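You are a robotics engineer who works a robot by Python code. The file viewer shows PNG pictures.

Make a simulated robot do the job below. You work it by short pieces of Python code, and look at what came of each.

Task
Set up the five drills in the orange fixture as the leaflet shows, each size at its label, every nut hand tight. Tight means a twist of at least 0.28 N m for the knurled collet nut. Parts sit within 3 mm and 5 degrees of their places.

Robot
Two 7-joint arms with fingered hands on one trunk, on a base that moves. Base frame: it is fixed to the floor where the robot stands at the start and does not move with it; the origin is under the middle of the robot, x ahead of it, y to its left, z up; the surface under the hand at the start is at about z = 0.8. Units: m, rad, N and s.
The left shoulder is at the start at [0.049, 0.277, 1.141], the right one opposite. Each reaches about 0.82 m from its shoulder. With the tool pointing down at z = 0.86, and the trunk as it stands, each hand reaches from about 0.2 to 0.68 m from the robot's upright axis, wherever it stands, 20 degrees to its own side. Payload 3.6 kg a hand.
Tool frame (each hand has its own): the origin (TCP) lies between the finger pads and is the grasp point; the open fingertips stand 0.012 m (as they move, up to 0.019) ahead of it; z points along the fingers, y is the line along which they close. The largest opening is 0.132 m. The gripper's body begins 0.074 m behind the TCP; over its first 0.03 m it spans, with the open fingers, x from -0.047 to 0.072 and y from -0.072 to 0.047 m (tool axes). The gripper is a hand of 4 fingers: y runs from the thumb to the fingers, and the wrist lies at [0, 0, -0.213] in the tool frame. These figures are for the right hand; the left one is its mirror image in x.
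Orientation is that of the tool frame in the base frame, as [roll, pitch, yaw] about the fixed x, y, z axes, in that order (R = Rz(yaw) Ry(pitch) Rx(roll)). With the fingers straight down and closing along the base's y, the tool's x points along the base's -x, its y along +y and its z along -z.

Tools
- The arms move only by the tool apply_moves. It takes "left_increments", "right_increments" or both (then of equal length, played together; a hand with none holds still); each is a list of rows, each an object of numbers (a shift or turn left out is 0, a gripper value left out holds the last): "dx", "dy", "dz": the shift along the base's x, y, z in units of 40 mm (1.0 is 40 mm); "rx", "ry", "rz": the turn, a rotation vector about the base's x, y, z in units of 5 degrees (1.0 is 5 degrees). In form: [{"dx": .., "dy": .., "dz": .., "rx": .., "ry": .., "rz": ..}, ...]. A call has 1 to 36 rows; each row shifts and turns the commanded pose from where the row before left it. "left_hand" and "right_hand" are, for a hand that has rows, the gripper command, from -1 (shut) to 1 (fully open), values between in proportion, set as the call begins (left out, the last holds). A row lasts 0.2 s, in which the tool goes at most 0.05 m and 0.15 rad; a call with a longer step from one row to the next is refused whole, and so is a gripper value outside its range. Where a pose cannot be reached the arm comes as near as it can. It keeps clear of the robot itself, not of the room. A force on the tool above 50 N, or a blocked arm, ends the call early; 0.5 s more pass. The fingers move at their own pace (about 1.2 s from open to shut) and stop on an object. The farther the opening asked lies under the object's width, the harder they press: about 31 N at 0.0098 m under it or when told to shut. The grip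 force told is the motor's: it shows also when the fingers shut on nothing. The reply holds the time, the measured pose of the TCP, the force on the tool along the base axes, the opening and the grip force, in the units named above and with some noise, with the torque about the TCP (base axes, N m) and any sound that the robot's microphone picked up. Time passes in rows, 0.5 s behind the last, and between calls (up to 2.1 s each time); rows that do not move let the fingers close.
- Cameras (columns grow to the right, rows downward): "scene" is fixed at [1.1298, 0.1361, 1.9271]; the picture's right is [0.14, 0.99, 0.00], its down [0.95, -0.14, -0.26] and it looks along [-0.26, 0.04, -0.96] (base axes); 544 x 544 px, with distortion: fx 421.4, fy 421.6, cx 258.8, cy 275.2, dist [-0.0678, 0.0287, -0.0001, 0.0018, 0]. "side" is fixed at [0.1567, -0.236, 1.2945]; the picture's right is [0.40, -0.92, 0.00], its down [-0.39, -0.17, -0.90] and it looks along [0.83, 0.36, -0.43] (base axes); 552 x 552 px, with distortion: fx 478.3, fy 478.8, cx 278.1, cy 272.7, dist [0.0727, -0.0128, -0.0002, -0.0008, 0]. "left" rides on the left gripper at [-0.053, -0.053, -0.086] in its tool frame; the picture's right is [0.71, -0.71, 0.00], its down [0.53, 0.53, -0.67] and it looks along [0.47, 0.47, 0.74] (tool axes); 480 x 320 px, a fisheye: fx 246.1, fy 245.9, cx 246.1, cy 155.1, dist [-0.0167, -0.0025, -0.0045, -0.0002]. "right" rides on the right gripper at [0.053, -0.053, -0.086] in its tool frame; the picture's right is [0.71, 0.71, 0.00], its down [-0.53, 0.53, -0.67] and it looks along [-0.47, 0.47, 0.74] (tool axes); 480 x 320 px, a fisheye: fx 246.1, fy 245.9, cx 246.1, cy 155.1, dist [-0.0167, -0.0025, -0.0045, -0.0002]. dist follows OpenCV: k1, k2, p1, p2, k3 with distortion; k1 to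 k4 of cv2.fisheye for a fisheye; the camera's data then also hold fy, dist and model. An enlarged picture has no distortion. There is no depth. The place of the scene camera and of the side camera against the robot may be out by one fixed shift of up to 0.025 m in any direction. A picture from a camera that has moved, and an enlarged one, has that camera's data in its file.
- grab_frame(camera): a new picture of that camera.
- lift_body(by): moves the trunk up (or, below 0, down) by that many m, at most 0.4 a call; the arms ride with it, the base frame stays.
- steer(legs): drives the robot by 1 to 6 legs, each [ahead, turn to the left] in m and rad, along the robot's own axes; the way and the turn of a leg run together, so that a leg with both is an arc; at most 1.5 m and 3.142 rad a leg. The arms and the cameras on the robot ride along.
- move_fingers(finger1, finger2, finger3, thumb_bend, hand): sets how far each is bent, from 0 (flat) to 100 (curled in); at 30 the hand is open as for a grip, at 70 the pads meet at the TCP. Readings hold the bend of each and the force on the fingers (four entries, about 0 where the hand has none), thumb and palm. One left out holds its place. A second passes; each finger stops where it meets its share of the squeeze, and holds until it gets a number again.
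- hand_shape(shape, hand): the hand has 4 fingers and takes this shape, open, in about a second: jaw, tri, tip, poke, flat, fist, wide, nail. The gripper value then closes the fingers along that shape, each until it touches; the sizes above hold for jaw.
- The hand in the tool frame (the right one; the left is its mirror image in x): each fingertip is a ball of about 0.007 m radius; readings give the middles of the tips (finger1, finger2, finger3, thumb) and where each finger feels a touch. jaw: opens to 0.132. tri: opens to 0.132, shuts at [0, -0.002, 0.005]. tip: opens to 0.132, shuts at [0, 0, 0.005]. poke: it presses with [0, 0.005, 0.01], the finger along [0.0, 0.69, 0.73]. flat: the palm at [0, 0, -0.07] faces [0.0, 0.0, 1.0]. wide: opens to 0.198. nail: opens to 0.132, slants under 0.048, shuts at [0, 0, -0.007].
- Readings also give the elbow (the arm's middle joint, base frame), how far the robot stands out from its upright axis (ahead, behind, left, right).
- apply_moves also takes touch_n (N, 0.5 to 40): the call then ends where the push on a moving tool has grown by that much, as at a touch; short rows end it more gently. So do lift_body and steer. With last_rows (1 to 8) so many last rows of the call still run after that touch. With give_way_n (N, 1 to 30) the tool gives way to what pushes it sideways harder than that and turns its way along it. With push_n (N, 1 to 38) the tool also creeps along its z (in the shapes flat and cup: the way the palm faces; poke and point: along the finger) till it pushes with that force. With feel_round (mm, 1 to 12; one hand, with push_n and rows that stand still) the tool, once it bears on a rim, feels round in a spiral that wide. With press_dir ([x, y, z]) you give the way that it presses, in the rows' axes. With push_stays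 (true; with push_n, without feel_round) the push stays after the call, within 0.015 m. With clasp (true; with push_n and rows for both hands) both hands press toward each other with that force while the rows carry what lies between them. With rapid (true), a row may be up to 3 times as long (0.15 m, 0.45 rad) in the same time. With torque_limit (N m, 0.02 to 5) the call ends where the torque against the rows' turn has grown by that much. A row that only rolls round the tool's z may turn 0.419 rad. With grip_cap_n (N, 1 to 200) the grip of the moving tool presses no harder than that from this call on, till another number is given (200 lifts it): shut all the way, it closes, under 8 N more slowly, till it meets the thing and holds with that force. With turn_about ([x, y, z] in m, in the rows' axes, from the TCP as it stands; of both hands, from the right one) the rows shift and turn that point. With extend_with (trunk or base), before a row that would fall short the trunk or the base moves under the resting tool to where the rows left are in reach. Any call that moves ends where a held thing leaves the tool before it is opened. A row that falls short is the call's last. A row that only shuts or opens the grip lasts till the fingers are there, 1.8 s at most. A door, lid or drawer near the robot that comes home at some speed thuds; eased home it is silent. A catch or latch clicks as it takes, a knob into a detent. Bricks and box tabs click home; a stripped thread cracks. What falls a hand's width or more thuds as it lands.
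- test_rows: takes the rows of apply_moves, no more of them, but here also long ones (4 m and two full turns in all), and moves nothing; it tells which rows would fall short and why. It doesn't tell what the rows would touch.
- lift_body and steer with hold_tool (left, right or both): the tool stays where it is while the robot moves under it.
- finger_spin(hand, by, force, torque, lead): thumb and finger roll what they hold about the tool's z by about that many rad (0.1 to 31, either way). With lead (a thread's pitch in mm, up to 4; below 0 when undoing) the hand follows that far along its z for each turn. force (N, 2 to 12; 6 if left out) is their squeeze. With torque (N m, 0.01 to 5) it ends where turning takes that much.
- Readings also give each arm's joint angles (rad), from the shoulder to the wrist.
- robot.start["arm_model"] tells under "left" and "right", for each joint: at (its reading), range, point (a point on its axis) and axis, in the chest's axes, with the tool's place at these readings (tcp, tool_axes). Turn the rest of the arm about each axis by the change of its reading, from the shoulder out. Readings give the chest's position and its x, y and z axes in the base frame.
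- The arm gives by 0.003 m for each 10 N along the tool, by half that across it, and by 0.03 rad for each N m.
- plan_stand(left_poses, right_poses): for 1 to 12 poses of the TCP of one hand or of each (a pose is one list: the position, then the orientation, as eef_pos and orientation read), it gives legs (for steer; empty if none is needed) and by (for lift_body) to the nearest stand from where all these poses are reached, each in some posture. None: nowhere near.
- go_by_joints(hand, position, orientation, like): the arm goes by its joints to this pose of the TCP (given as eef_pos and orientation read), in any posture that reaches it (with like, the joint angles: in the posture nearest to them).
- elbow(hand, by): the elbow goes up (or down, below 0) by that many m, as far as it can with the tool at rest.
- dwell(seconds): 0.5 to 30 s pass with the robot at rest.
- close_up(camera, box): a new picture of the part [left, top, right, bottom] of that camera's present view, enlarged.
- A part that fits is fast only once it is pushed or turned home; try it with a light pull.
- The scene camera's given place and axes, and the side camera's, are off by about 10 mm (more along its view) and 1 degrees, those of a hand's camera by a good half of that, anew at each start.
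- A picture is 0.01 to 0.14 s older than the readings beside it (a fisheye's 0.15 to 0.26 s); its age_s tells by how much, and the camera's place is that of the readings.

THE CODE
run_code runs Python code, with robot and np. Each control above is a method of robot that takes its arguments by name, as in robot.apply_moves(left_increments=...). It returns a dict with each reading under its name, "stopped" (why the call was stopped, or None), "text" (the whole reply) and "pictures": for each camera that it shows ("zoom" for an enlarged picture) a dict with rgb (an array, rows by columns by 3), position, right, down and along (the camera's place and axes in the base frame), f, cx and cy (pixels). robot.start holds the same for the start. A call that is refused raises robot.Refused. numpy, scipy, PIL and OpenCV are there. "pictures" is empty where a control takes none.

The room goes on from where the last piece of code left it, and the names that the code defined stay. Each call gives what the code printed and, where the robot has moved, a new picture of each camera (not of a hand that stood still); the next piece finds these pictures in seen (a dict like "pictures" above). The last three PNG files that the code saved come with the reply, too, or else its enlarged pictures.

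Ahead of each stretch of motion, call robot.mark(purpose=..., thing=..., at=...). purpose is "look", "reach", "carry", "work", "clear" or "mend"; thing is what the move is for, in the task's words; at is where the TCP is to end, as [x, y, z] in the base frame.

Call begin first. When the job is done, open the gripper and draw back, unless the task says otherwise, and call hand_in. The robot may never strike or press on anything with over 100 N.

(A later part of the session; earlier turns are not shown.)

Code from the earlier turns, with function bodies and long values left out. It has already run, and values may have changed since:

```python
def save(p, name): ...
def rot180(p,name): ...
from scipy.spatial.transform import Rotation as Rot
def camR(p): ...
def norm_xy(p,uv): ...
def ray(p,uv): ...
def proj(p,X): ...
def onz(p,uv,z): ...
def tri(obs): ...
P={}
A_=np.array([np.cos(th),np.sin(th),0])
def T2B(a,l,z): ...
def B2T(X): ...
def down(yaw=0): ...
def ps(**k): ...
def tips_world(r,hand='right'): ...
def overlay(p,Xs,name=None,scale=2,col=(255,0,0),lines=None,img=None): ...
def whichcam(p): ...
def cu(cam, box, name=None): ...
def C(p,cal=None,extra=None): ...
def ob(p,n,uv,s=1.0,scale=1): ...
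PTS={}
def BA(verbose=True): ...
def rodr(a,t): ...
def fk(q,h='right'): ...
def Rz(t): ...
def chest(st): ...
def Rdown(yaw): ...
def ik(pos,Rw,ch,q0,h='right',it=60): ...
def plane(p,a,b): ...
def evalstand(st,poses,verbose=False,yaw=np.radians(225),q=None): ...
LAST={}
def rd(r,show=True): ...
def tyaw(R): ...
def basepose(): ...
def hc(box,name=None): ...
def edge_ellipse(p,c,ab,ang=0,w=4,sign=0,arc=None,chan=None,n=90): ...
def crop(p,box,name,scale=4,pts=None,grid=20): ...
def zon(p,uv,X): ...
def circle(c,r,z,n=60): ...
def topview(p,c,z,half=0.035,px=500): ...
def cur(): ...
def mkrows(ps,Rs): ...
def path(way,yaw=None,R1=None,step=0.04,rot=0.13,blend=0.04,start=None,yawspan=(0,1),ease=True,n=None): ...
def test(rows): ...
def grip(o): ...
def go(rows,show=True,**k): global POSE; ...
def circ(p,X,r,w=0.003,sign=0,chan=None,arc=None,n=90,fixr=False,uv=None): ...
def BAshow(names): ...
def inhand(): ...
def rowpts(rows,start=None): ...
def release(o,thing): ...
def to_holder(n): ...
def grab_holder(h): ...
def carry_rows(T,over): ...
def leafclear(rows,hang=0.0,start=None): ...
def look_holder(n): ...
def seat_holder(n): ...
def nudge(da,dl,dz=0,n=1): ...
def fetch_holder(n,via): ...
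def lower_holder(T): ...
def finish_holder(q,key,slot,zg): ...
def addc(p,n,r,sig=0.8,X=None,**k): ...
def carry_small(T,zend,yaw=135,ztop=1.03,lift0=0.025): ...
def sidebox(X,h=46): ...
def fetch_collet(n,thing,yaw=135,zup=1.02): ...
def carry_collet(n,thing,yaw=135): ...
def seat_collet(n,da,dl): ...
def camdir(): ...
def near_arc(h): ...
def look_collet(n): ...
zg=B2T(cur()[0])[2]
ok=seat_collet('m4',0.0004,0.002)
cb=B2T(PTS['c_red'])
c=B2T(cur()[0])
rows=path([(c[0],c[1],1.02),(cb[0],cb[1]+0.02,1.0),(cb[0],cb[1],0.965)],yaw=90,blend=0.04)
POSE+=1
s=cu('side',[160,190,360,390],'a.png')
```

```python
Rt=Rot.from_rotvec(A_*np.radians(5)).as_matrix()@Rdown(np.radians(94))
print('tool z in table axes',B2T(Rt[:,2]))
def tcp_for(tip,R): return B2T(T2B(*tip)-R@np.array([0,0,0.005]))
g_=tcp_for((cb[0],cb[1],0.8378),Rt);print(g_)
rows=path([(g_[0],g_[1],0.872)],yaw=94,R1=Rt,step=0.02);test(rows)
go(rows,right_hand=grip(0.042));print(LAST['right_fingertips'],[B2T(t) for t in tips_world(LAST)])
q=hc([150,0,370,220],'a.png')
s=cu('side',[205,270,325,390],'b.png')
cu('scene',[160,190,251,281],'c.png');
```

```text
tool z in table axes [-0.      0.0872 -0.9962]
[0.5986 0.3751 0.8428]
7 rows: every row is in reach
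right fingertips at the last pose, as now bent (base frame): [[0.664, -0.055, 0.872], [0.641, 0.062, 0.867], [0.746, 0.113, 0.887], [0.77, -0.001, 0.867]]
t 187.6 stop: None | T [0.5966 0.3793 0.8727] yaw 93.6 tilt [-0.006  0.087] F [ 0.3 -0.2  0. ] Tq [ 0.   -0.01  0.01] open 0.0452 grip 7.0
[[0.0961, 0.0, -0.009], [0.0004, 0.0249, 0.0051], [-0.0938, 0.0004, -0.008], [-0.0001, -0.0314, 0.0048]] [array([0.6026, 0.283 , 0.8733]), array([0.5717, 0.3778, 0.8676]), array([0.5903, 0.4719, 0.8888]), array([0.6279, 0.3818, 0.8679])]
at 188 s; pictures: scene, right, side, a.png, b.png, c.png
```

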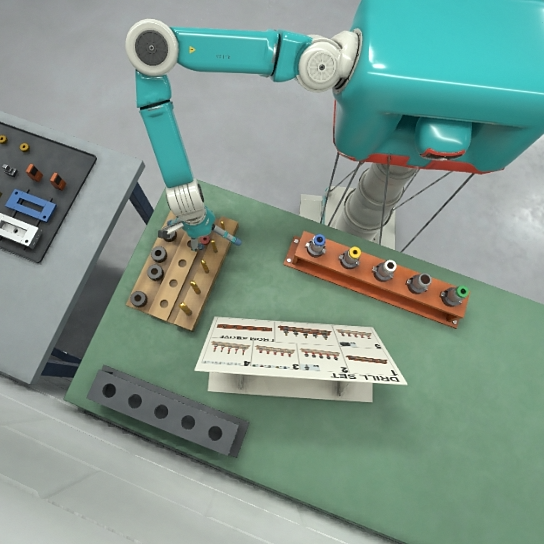

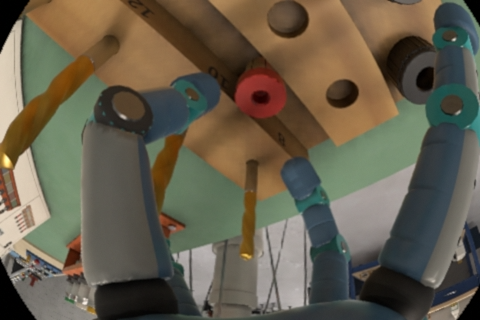

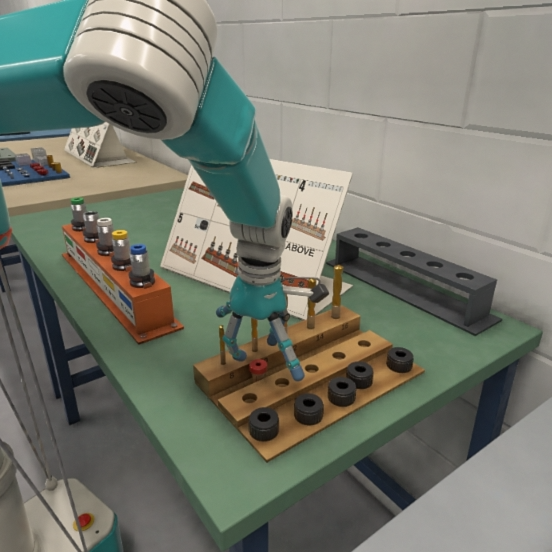

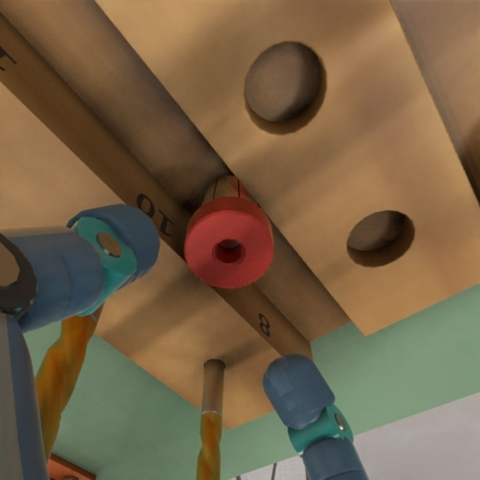

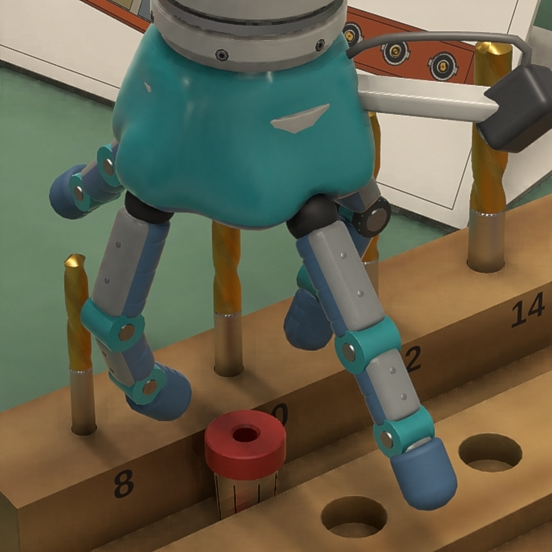

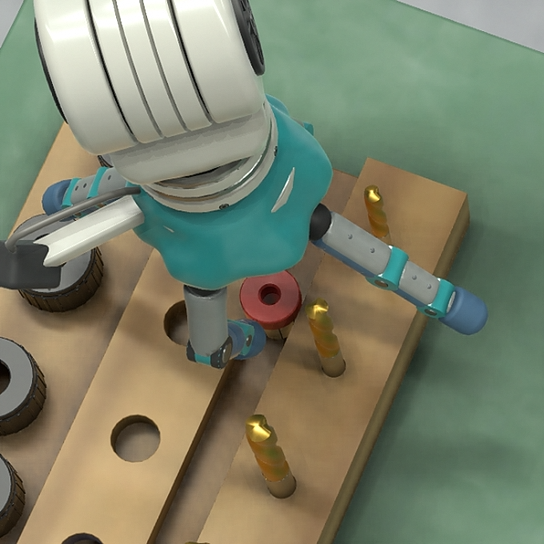

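```python
rows=path([(0.5986,0.3748,0.864),(0.5986,0.3748,0.8430)],yaw=94,R1=Rt,n=6,blend=0.004)
go(rows,touch_n=2.5);print(LAST['right_fingertips'],[B2T(t) for t in tips_world(LAST)],LAST['right_finger forces'])
q=hc([150,20,370,240],'a.png')
s=cu('side',[205,290,325,410],'b.png')
```

```text
t 189.3 stop: None | T [0.599  0.3711 0.8448] yaw 94.1 tilt [0.003 0.089] F [-0.4 -0.3  0.7] Tq [-0.05 -0.01  0.03] open 0.0417 grip 0.1
[[0.093, -0.0002, -0.0069], [0.0006, 0.0265, 0.0053], [-0.0941, 0.0003, -0.0064], [-0.0003, -0.027, 0.0051]] [array([0.6058, 0.2781, 0.8434]), array([0.5726, 0.3691, 0.8392]), array([0.5919, 0.464 , 0.8595]), array([0.6259, 0.3738, 0.84  ])] [0.0, 0.0, 0.0, 0.0, 0.1, 0.0]
at 189 s; pictures: scene, right, side, a.png, b.png
```

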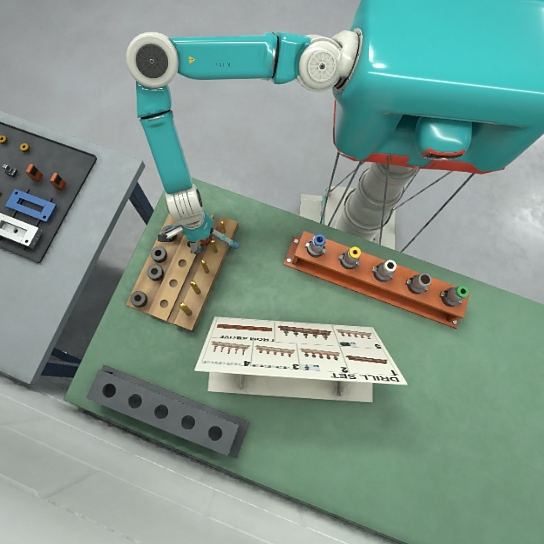

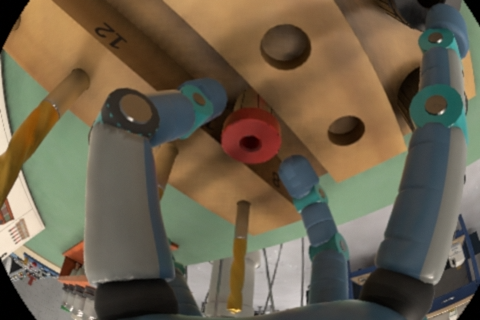

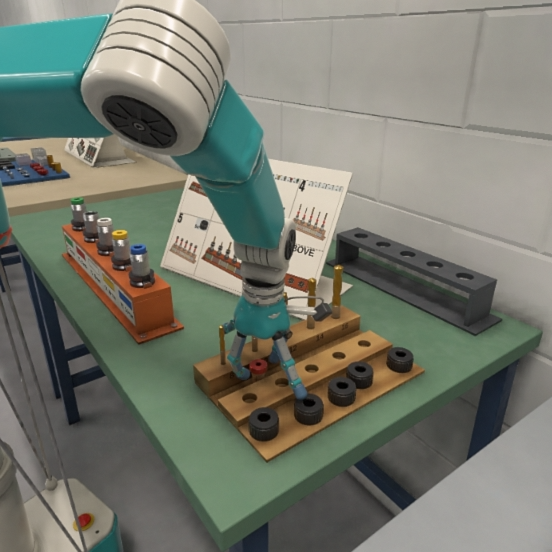

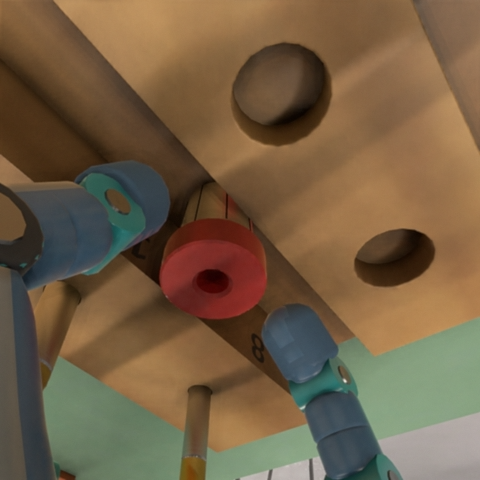

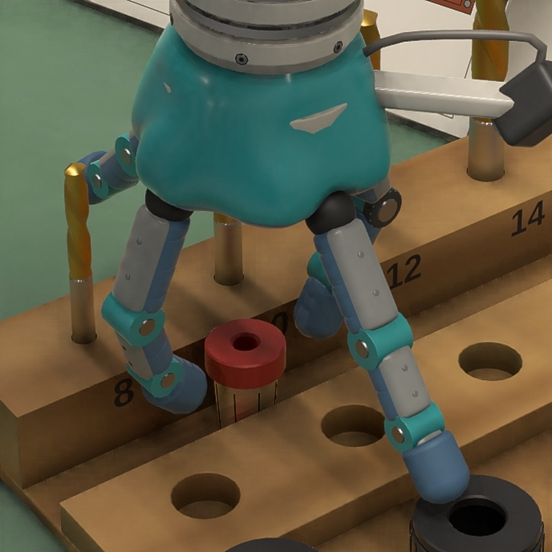

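```python
go(nudge(-0.0003,0.003,-0.0018,2),touch_n=2.5);print([B2T(t) for t in tips_world(LAST)])
q=hc([190,60,330,200],'a.png');P['rh_red']=q
u,Y,r,px=circ(q,PTS['c_red'],0.005,0.002,1);print(B2T(Y),r,len(px),B2T(PTS['c_red']))
```

```text
t 190.2 stop: None | T [0.5995 0.3738 0.8423] yaw 94.2 tilt [0.004 0.087] F [ 0.3 -0.2 -0.1] Tq [-0.01  0.02  0.01] open 0.0417 grip 0.0
[array([0.6063, 0.2818, 0.84  ]), array([0.5732, 0.3717, 0.8367]), array([0.5923, 0.4667, 0.8568]), array([0.6264, 0.3765, 0.8375])]
[0.5976 0.3751 0.8414] 0.005819143065349783 52 [0.5986 0.3755 0.8414]
at 190 s; pictures: scene, side, a.png
```

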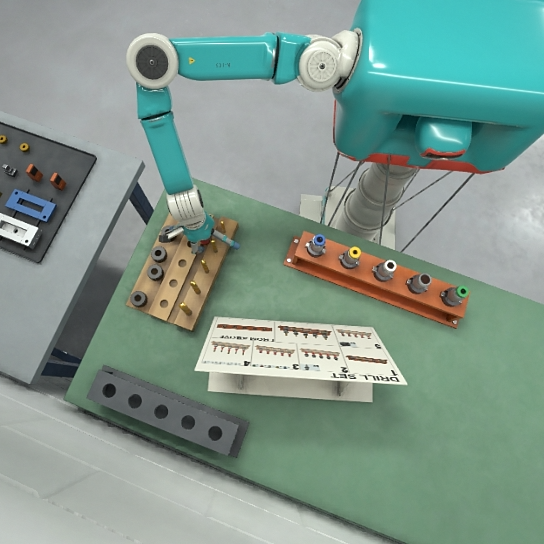

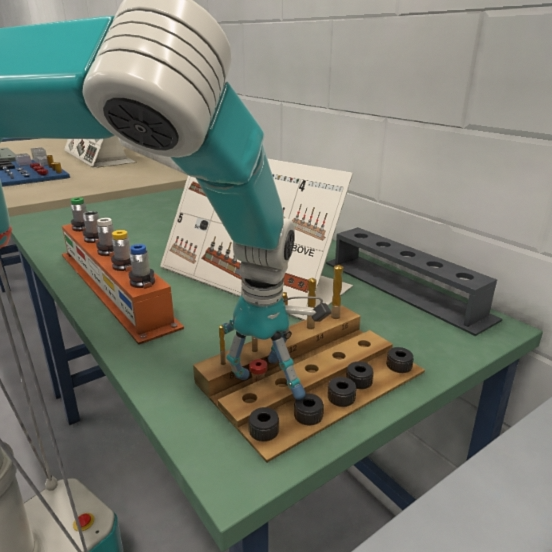

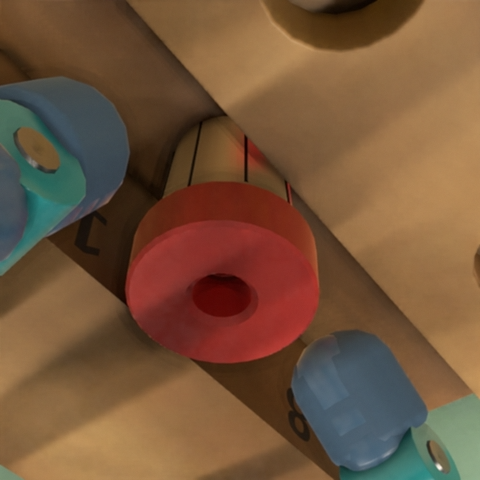

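```python
go([{}],right_hand=-1,grip_cap_n=10);print(LAST['right_finger forces'],LAST['right_fingertips'],LAST.get('right_touch'))
q=hc([190,60,330,200],'a.png');s=cu('side',[215,320,307,412],'b.png')
```

```text
t 191.7 stop: None | T [0.5994 0.3736 0.8419] yaw 94.1 tilt [0.002 0.087] F [ 0.6  1.2 -0.4] Tq [0.   0.   0.01] open 0.0233 grip 9.8
[0.3, 8.8, 0.0, 0.1, 8.8, 0.0] [[0.0875, 0.0005, -0.0025], [0.0009, 0.0174, 0.0055], [-0.0876, 0.0002, -0.0024], [0.0001, -0.0188, 0.0047]] [None, [0.0001, 0.0134, 0.0041], None, [0.0007, -0.0135, 0.005]]
at 192 s; pictures: scene, right, side, a.png, b.png
```

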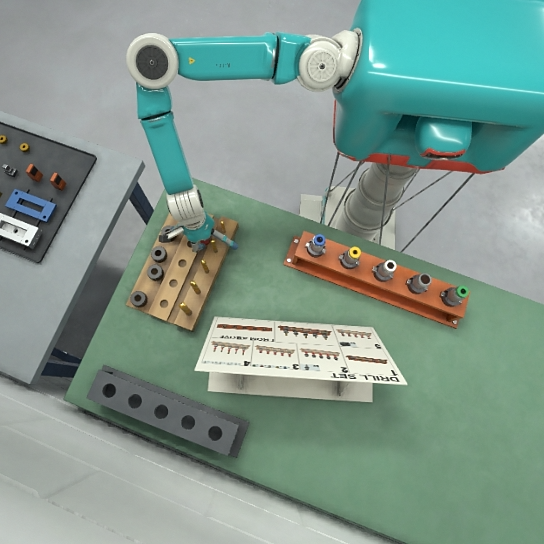

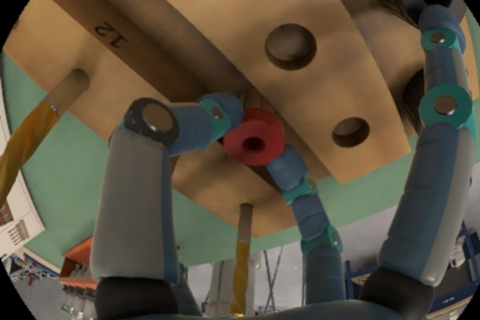

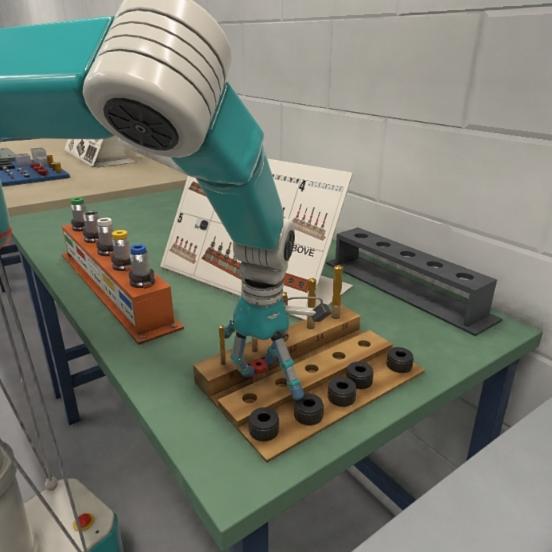

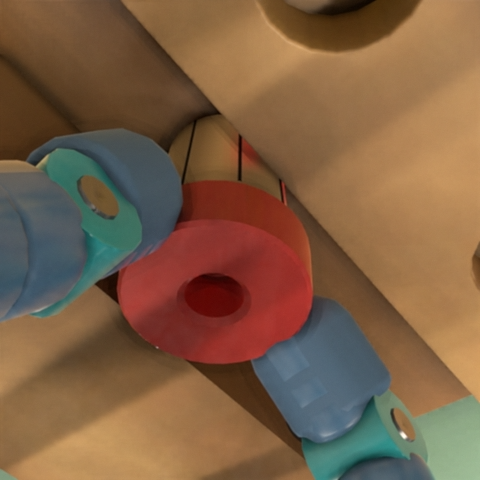

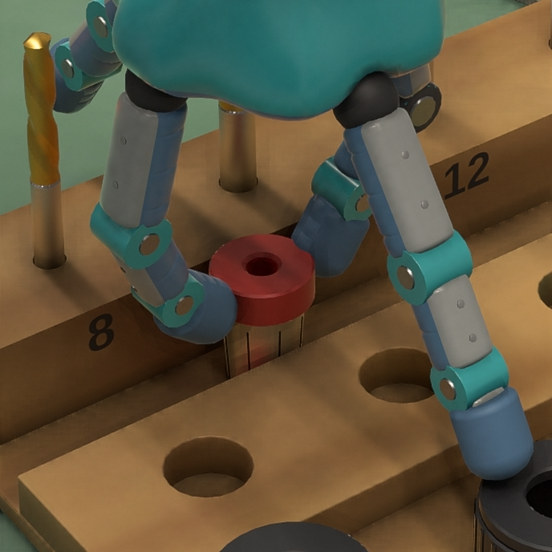

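```python
p,R=cur();c=B2T(p);y=tyaw(R);zg=c[2]
R1=Rz(np.radians(135-y))@R
T=B2T(PTS['m2']);off=B2T(R1@np.array([0.0005,-0.0006,0.005]))
rows=nudge(0,-0.001,0.03,4);st=(p+T2B(0,-0.001,0.03),R)
rows+=path([(c[0],c[1],1.03),(T[0]-off[0],T[1]-off[1],1.045),(T[0]-off[0],T[1]-off[1],0.997)],yaw=135,R1=R1,start=st,blend=0.045,yawspan=(0.3,0.85),step=0.035)
test(rows+nudge(0,0,-0.04))
robot.mark(purpose='carry',thing='red collet to T2',at=list(T2B(T[0],T[1],0.96)))
go(rows)
p,R=cur();print(LAST['right_finger forces'],LAST['right_fingertips'])
q=hc([195,30,325,160]);n='m2'
u,Y,r,px=circ(q,PTS[n],0.0115,0.003,1,arc=near_arc(100));print('mouth',B2T(Y),r,len(px),B2T(PTS[n]))
Z=p+R@np.array([0.0005,-0.0006,0.005])-[0,0,zg-0.005-0.807];print(B2T(Z))
u,Y2,r,px2=circ(q,Z,0.0097,0.003,0,arc=near_arc(55),fixr=True,n=120);print('collet foot',B2T(Y2),len(px2),'shift',B2T(Y-Y2)[:2])
crop(q,(100,130,360,400),'a.png',3,list(px)+list(px2))
s=cu('side',sidebox(PTS[n]+[0,0,0.03]));overlay(C(s),[PTS[n],Z,Y2],'b.png');
```

```text
28 rows: every row is in reach
right fingertips at the last pose, as now bent (base frame): [[0.947, 0.462, 0.951], [0.907, 0.543, 0.951], [0.901, 0.631, 0.966], [0.941, 0.552, 0.952]]
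t 198.2 stop: None | T [0.5306 0.9355 0.9964] yaw 135.0 tilt [-0.054  0.073] F [-0.1 -0.5 -0.5] Tq [-0.   -0.01 -0.01] open 0.0232 grip 10.1
[0.0, 8.5, 0.0, 0.0, 8.4, 0.1] [[0.075, 0.0001, 0.0038], [0.0009, 0.0174, 0.0055], [-0.0763, -0.0004, 0.0038], [0.0001, -0.0188, 0.0047]]
mouth [0.5313 0.9317 0.9487] 0.011836861488411385 36 [0.5305 0.932  0.9487]
[0.5311 0.9359 0.9615]
collet foot [0.5294 0.9349 0.9615] 33 shift [ 0.0019 -0.0031]
at 198 s; pictures: scene, right, side, a.png, b.png
```

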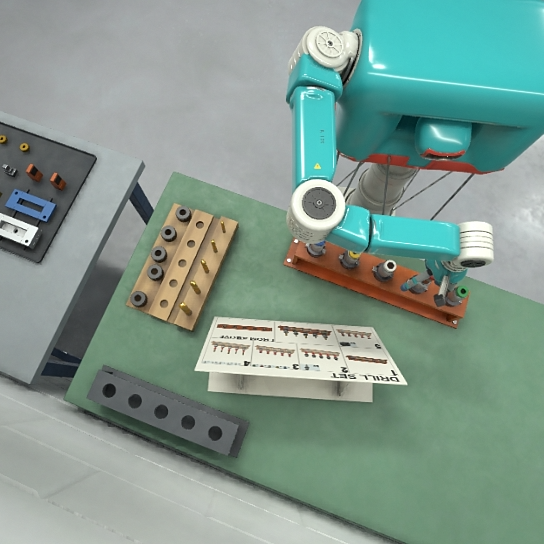

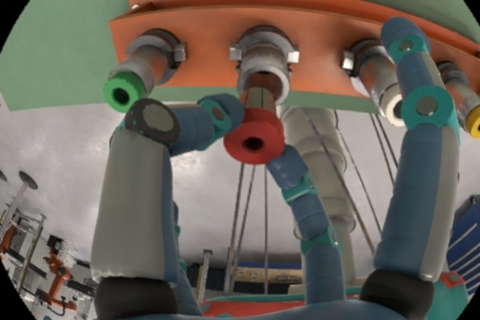

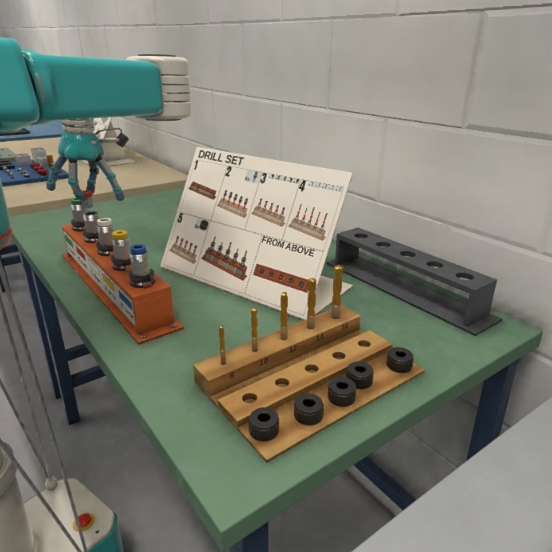

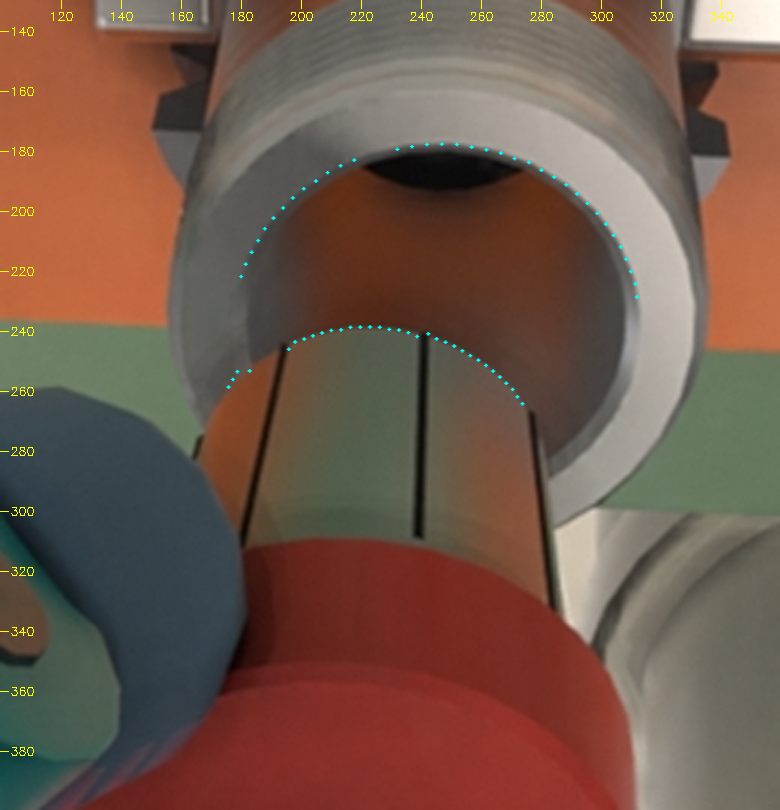

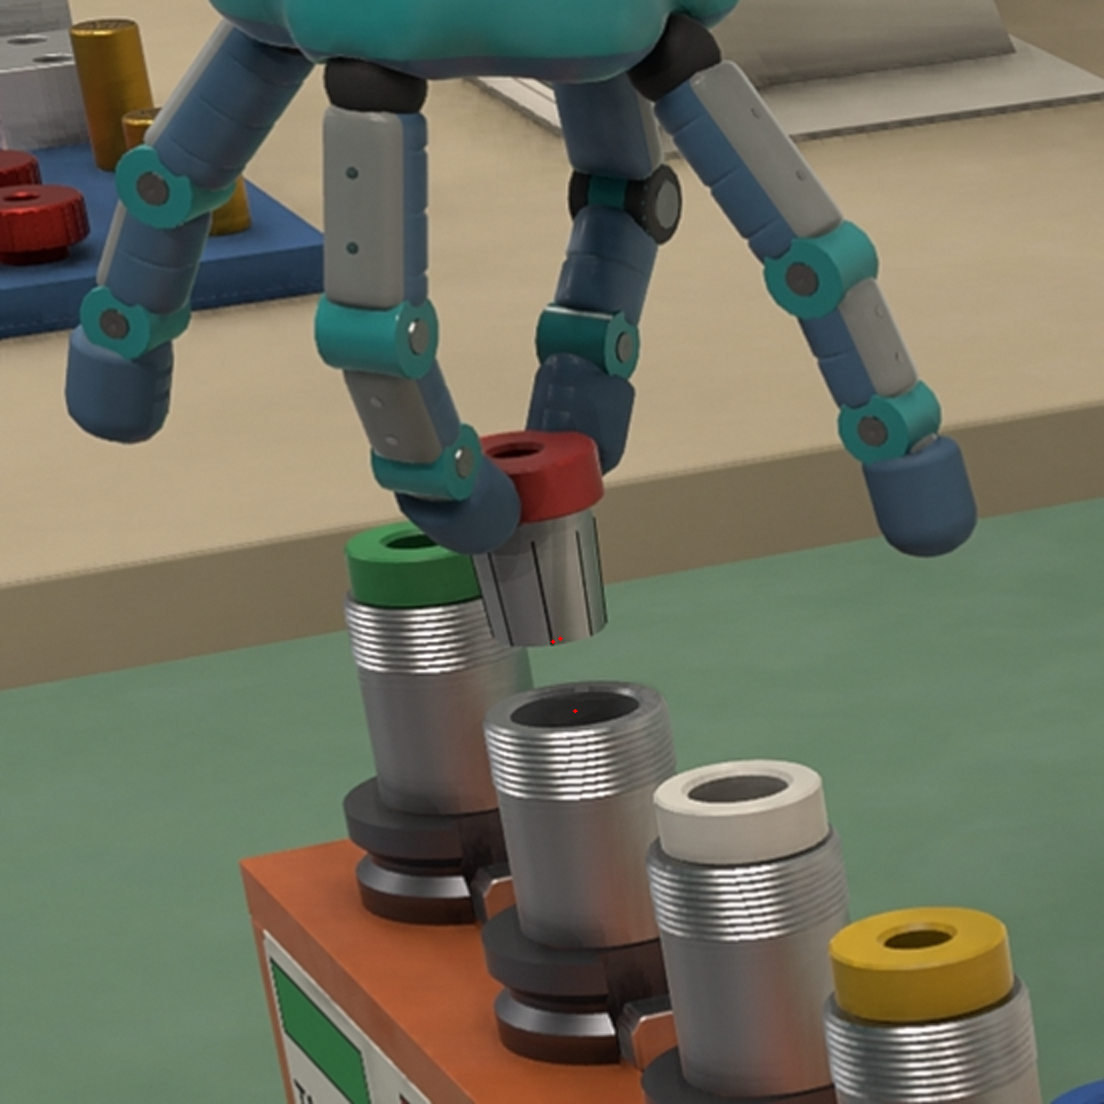

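```python
ok=seat_collet('m2',0.0018,-0.003);print(ok)
```

```text
t 200.9 stop: stopped in row 9 (right hand): the force on the tool changed by as much as was asked; the commanded pose now lies on the row's line, as far along as the tool got | T [0.532  0.9305 0.9576] yaw 135.0 tilt [-0.054  0.073] F [-0.   0.8  1.4] Tq [ 0.    0.   -0.01] open 0.0231 grip 9.7
True
at 201 s; pictures: scene, right, side, a.png, b.png
```

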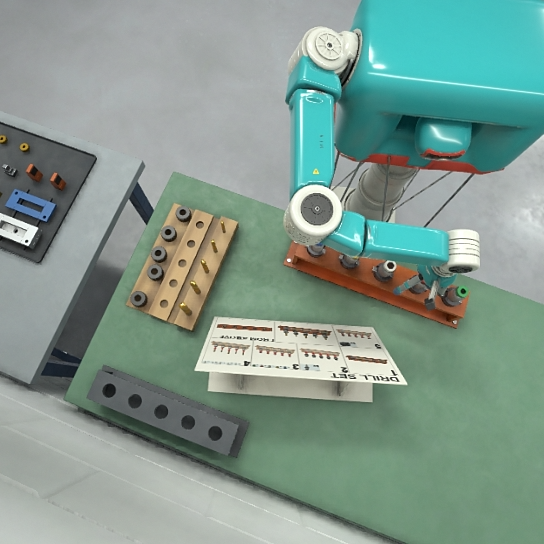

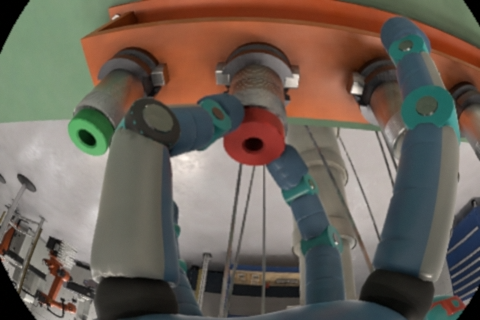

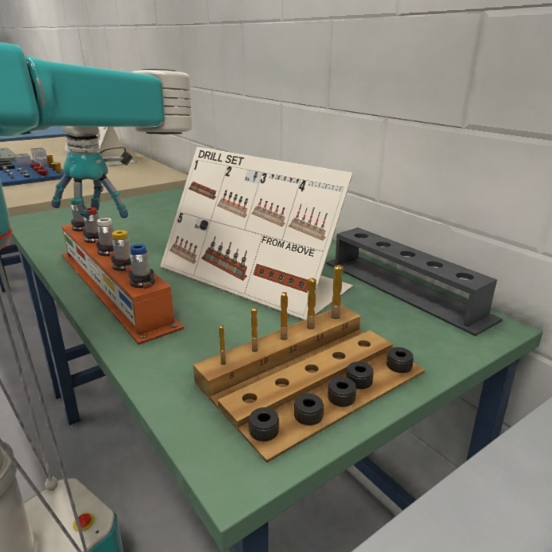

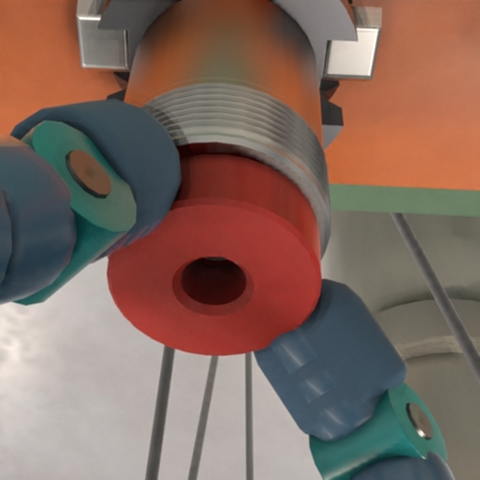

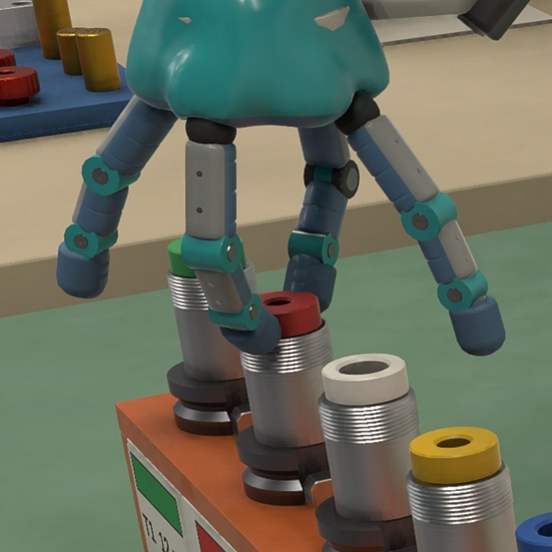

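```python
c=B2T(cur()[0]);robot.mark(purpose='clear',thing='red collet',at=list(T2B(c[0],c[1],1.02)))
POSE+=1;rd(robot.hand_shape(shape='jaw',hand='right'))
P['sc_d1']=cu('scene',[170,210,261,301]);P['sc_d2']=cu('scene',[150,255,241,346]);P['sd_d']=cu('side',[205,255,355,405])
print([B2T(PTS[n]) for n in ['d8','d10','d12']])
dd=B2T(PTS['d12']);c=B2T(cur()[0])
rows=path([(c[0],c[1],1.02),(0.679,0.4155,1.02),(0.679,0.4155,0.945)],yaw=135,blend=0.045);test(rows+nudge(0,0,-0.06,2));print(leafclear(rows,0.012))
robot.mark(purpose='reach',thing='12 mm drill',at=list(T2B(0.679,0.4155,0.89)))
go(rows,right_hand=grip(0.036))
q=hc([180,30,340,190],'a.png');P['rh_d12']=q
P['sc_cols']=cu('scene',[300,215,480,395]);P['sd_cols']=cu('side',[60,180,160,280],'b.png');save(P['sc_d2'],'c.png')
```

```text
t 201.8 stop: None | T [0.5301 0.9308 0.9575] yaw 135.0 tilt [-0.054  0.073] F [-0.6  0.   0. ] Tq [ 0.01 -0.    0.02] open 0.1266 grip 0.0
[array([0.5586, 0.4156, 0.9057]), array([0.6173, 0.4144, 0.9169]), array([0.6771, 0.4149, 0.9265])]
20 rows: every row is in reach
right fingertips at the last pose, as now bent (base frame): [[0.817, -0.048, 0.881], [0.73, 0.004, 0.879], [0.778, 0.093, 0.88], [0.866, 0.041, 0.879]]
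0.124
t 206.4 stop: None | T [0.6818 0.4152 0.9457] yaw 135.1 tilt [-0.002 -0.005] F [ 0.3  0.7 -0.1] Tq [-0.02 -0.01  0.  ] open 0.0355 grip 0.1
at 206 s; pictures: scene, right, side, a.png, b.png, c.png
```

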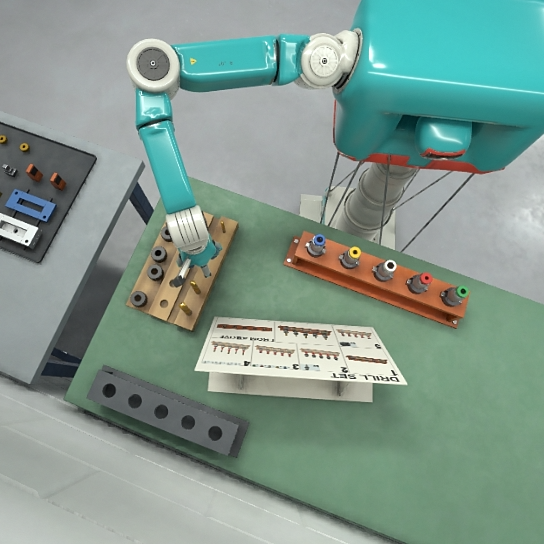

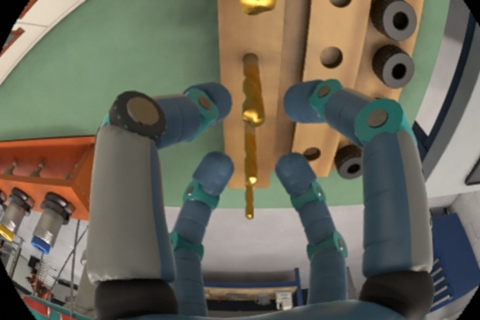

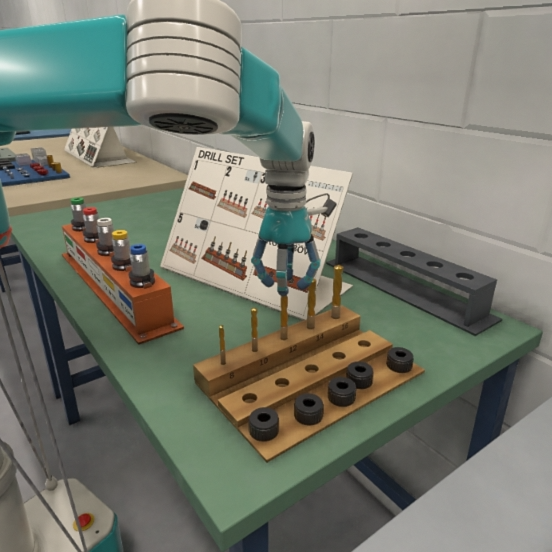

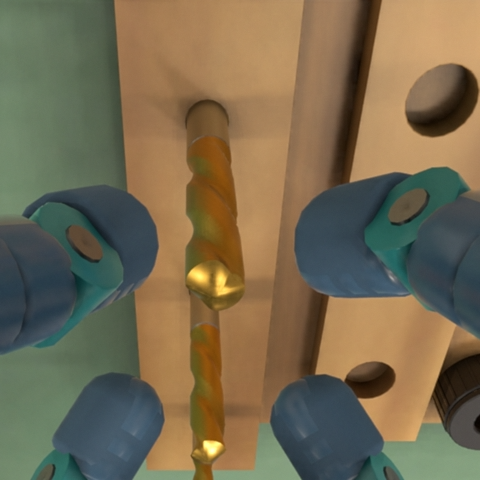

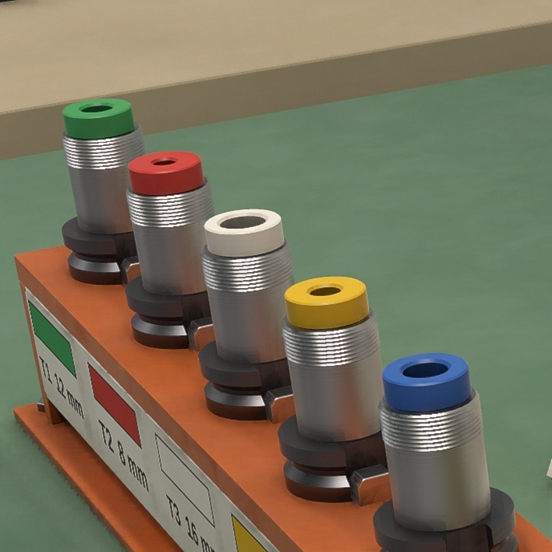

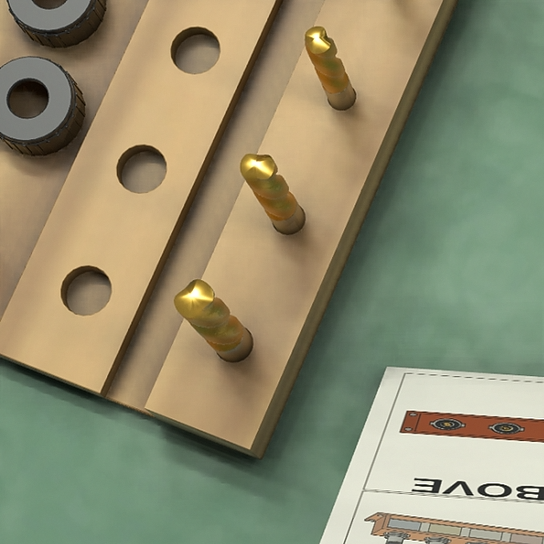

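```python
P['sc_ca']=cu('scene',[302,215,402,315]);P['sc_cb']=cu('scene',[385,240,485,340])
RB={1:0.006,2:0.004,3:0.008,4:0.005,5:0.007}
for i in range(1,6):
    n='b%d'%i;X=PTS['m%d'%i].copy();X[2]=0.9575;PTS[n]=X
    addc(P['sc_ca' if i>2 else 'sc_cb'],n,RB[i]+0.0005,w=0.0015,sign=1,sig=0.7)
    addc(P['sd_cols'],n,RB[i]+0.0005,w=0.002,sign=1,sig=1.0)
for n in ['m3','m5','m1','m4']:
    u,Y,r,px=circ(P['rh_'+n],PTS[n],0.0115,0.003,1,arc=(lambda t:t<110 or t>250) if n!='m4' else (lambda t: abs((t-315+180)%360-180)<100));ob(P['rh_'+n],n,u,1.5)
BAshow(['b1','b2','b3','b4','b5','m1','m3','m5'])
X,e=tri([(C(P['rh_d12']),(215,287)),(C(P['sc_d2']),(318,39))]);print('d12 tip',B2T(X),e)
crop(P['sd_d'],(20,20,540,420),'a.png',2)
```

```text
scene b1 [0.5293 1.0221 0.9575] 0.0063 83
side b1 [0.5304 1.0236 0.9575] 0.006 31
scene b2 [0.5301 0.9314 0.9575] 0.0044 79
side b2 [0.5299 0.9321 0.9575] 0.0062 39
scene b3 [0.532  0.8424 0.9575] 0.0082 90
side b3 [0.533  0.8448 0.9575] 0.0081 54
scene b4 [0.5316 0.7529 0.9575] 0.0053 87
side b4 [0.5323 0.7547 0.9575] 0.0051 57
scene b5 [0.5327 0.6626 0.9575] 0.0076 67
side b5 [0.5332 0.6643 0.9575] 0.0071 54
{'scene': array([-0.0267, -0.0034,  0.0162,  0.0033,  0.004 , -0.0005]), 'side': array([ 0.0109,  0.0049, -0.0031, -0.0042, -0.0025, -0.0041]), 'right': array([-0.0046,  0.0011,  0.0082, -0.0081,  0.0022, -0.0091])}
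b1 [0.5301 1.0217 0.9579]
b2 [0.5303 0.9313 0.9574]
b3 [0.5326 0.8421 0.9582]
b4 [0.5321 0.7528 0.958 ]
b5 [0.5331 0.6626 0.958 ]
m1 [0.5303 1.0224 0.9488]
m3 [0.5316 0.8424 0.9484]
m5 [0.5327 0.6624 0.9481]
d12 tip [0.6774 0.4147 0.9199] [0.0001, 0.0001]
at 206 s; pictures: a.png
```

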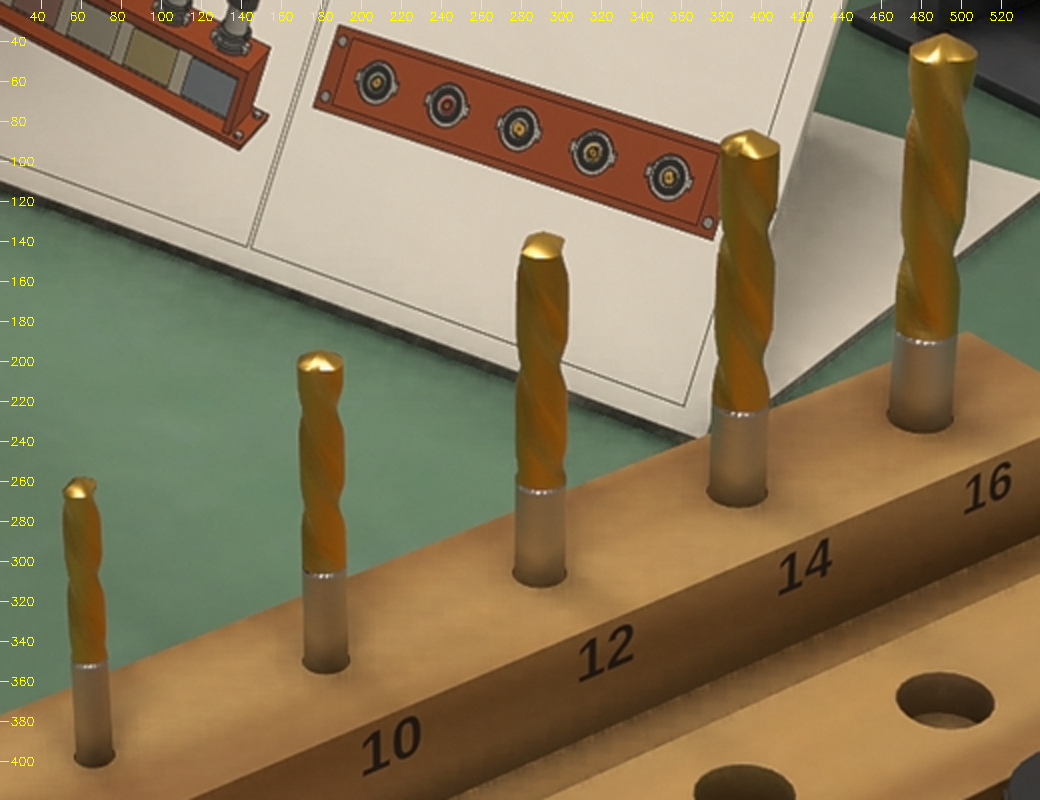

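```python
def grab_drill(a,l,z,dia):
    go(path([(a,l,z+0.03),(a,l,z)],yaw=135,n=3,blend=0.01))
    c=B2T(cur()[0]);assert np.linalg.norm(c[:2]-[a,l])<0.005,c
    go([{}],right_hand=-1,grip_cap_n=12)
    if max(LAST['right_finger forces'])<5: go([{}])
    print(LAST['right_finger forces'],inhand(),LAST['right_fingertips'])
    assert dia-0.006<LAST['right_opening']<dia+0.002
    return B2T(cur()[0])[2]
zg=grab_drill(0.678,0.4152,0.888,0.012)
q=hc([190,50,330,190],'a.png');s=cu('side',sidebox(T2B(0.678,0.415,0.88),50),'b.png')
```

```text
t 207.5 stop: None | T [0.6777 0.416  0.8894] yaw 135.0 tilt [ 0.001 -0.003] F [ 0.1  0.2 -0.5] Tq [-0.02  0.02  0.  ] open 0.0355 grip 0.0
t 209.0 stop: None | T [0.6776 0.4161 0.8892] yaw 135.1 tilt [ 0.001 -0.003] F [-0.   0.8  0.7] Tq [-0.01  0.   -0.01] open 0.0075 grip 12.4
[8.2, 6.2, 7.7, 0.0, 7.6, 0.0] [ 0.     -0.0007  0.    ] [[0.0101, 0.0005, 0.0055], [0.0, 0.0097, 0.0052], [-0.01, -0.0001, 0.0045], [-0.0005, -0.0111, 0.0052]]
at 209 s; pictures: scene, right, side, a.png, b.png
```

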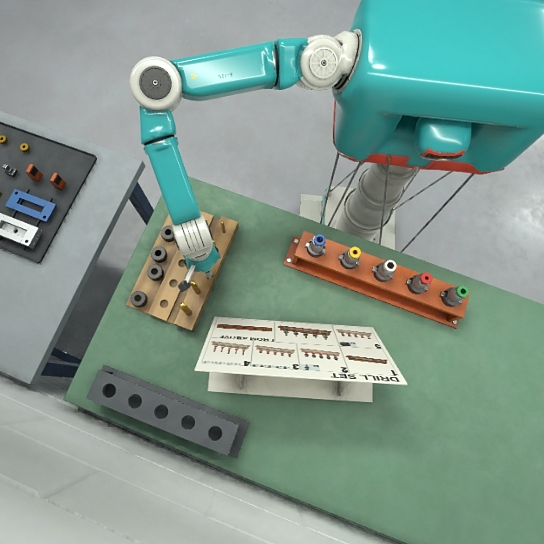

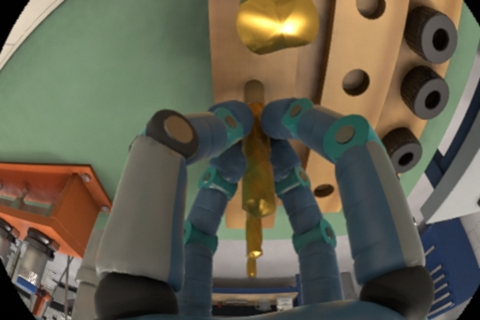

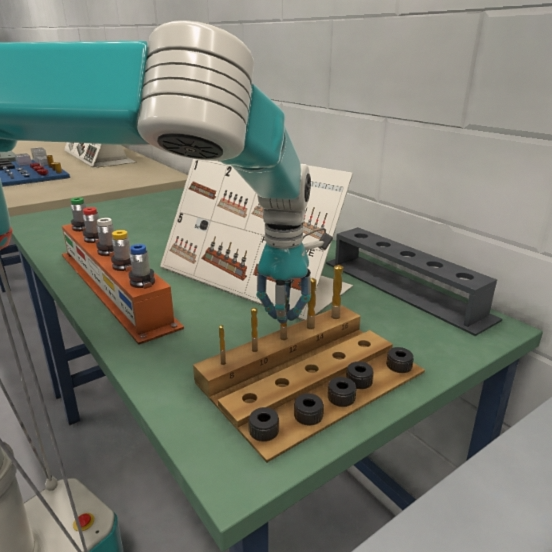

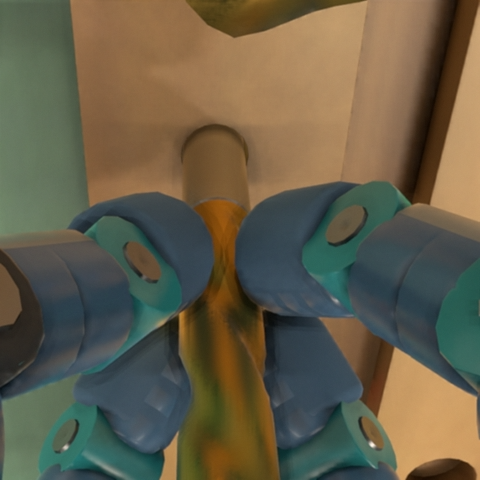

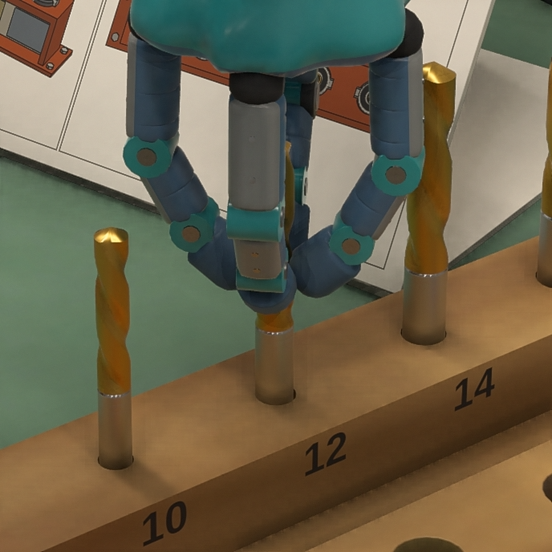

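```python
def carry_drill(n,zg,via=None,zhov=0.972):
    T=B2T(PTS[n]);p,R=cur();c=B2T(p);off=B2T(R@inhand());hang=zg-0.806;ze=zhov+hang;zt=ze+0.035
    rows=nudge(0,0,0.036,3);st=(p+[0,0,0.036],R)
    rows+=path([(c[0],c[1],zt-0.02)]+(via(zt) if via else [])+[(T[0]-off[0],T[1]-off[1],zt),(T[0]-off[0],T[1]-off[1],ze)],yaw=135,start=st,blend=0.04,step=0.04)
    test(rows+nudge(0,0,-0.07,2));print(leafclear(rows,hang));assert leafclear(rows,hang)>0.025
    robot.mark(purpose='carry',thing='%d mm drill to T%s'%(RB[int(n[1])]*2000,n[1]),at=list(T2B(T[0],T[1],0.91+hang)))
    go(rows)
def look_drill(n,zg):
    p,R=cur();hang=zg-0.806;r0=RB[int(n[1])]
    q=hc([213,25,297,109]);P['rh_'+n]=q
    u,Y,r,px=circ(q,PTS[n],0.0133,0.003,0,arc=lambda t:25<t<120 or 240<t<335);print('collet rim',B2T(Y),r,len(px),B2T(PTS[n]))
    Z=p+R@(inhand()+[0,0,hang]);print('foot by fingers',B2T(Z))
    crop(q,(90,60,400,420),'a.png',3,list(px)+list(proj(C(q),[Z,PTS[n]])))
    s=cu('side',sidebox(PTS[n]+[0,0,0.03],46));P['sd_'+n]=s
    u=proj(C(s),[PTS[n],Z]);print(u);x,y=u.mean(0).astype(int);crop(s,(x-90,y-140,x+90,y+80),'b.png',5,u)
    return q,s
carry_drill('b1',zg);q,s=look_drill('b1',zg)
```

```text
27 rows: every row is in reach
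right fingertips at the last pose, as now bent (base frame): [[0.969, 0.613, 0.977], [0.957, 0.62, 0.978], [0.964, 0.632, 0.978], [0.977, 0.625, 0.978]]
0.1
t 214.5 stop: None | T [0.5299 1.019  1.0532] yaw 135.1 tilt [-0.002  0.001] F [ 0.1  0.2 -0.9] Tq [-0.01  0.02 -0.02] open 0.0068 grip 11.5
collet rim [0.5307 1.0207 0.9579] 0.013630905391966288 23 [0.5301 1.0217 0.9579]
foot by fingers [0.53   1.0194 0.97  ]
[[287.1729 351.5427]
 [283.1374 322.8606]]
at 214 s; pictures: scene, right, side, a.png, b.png
```

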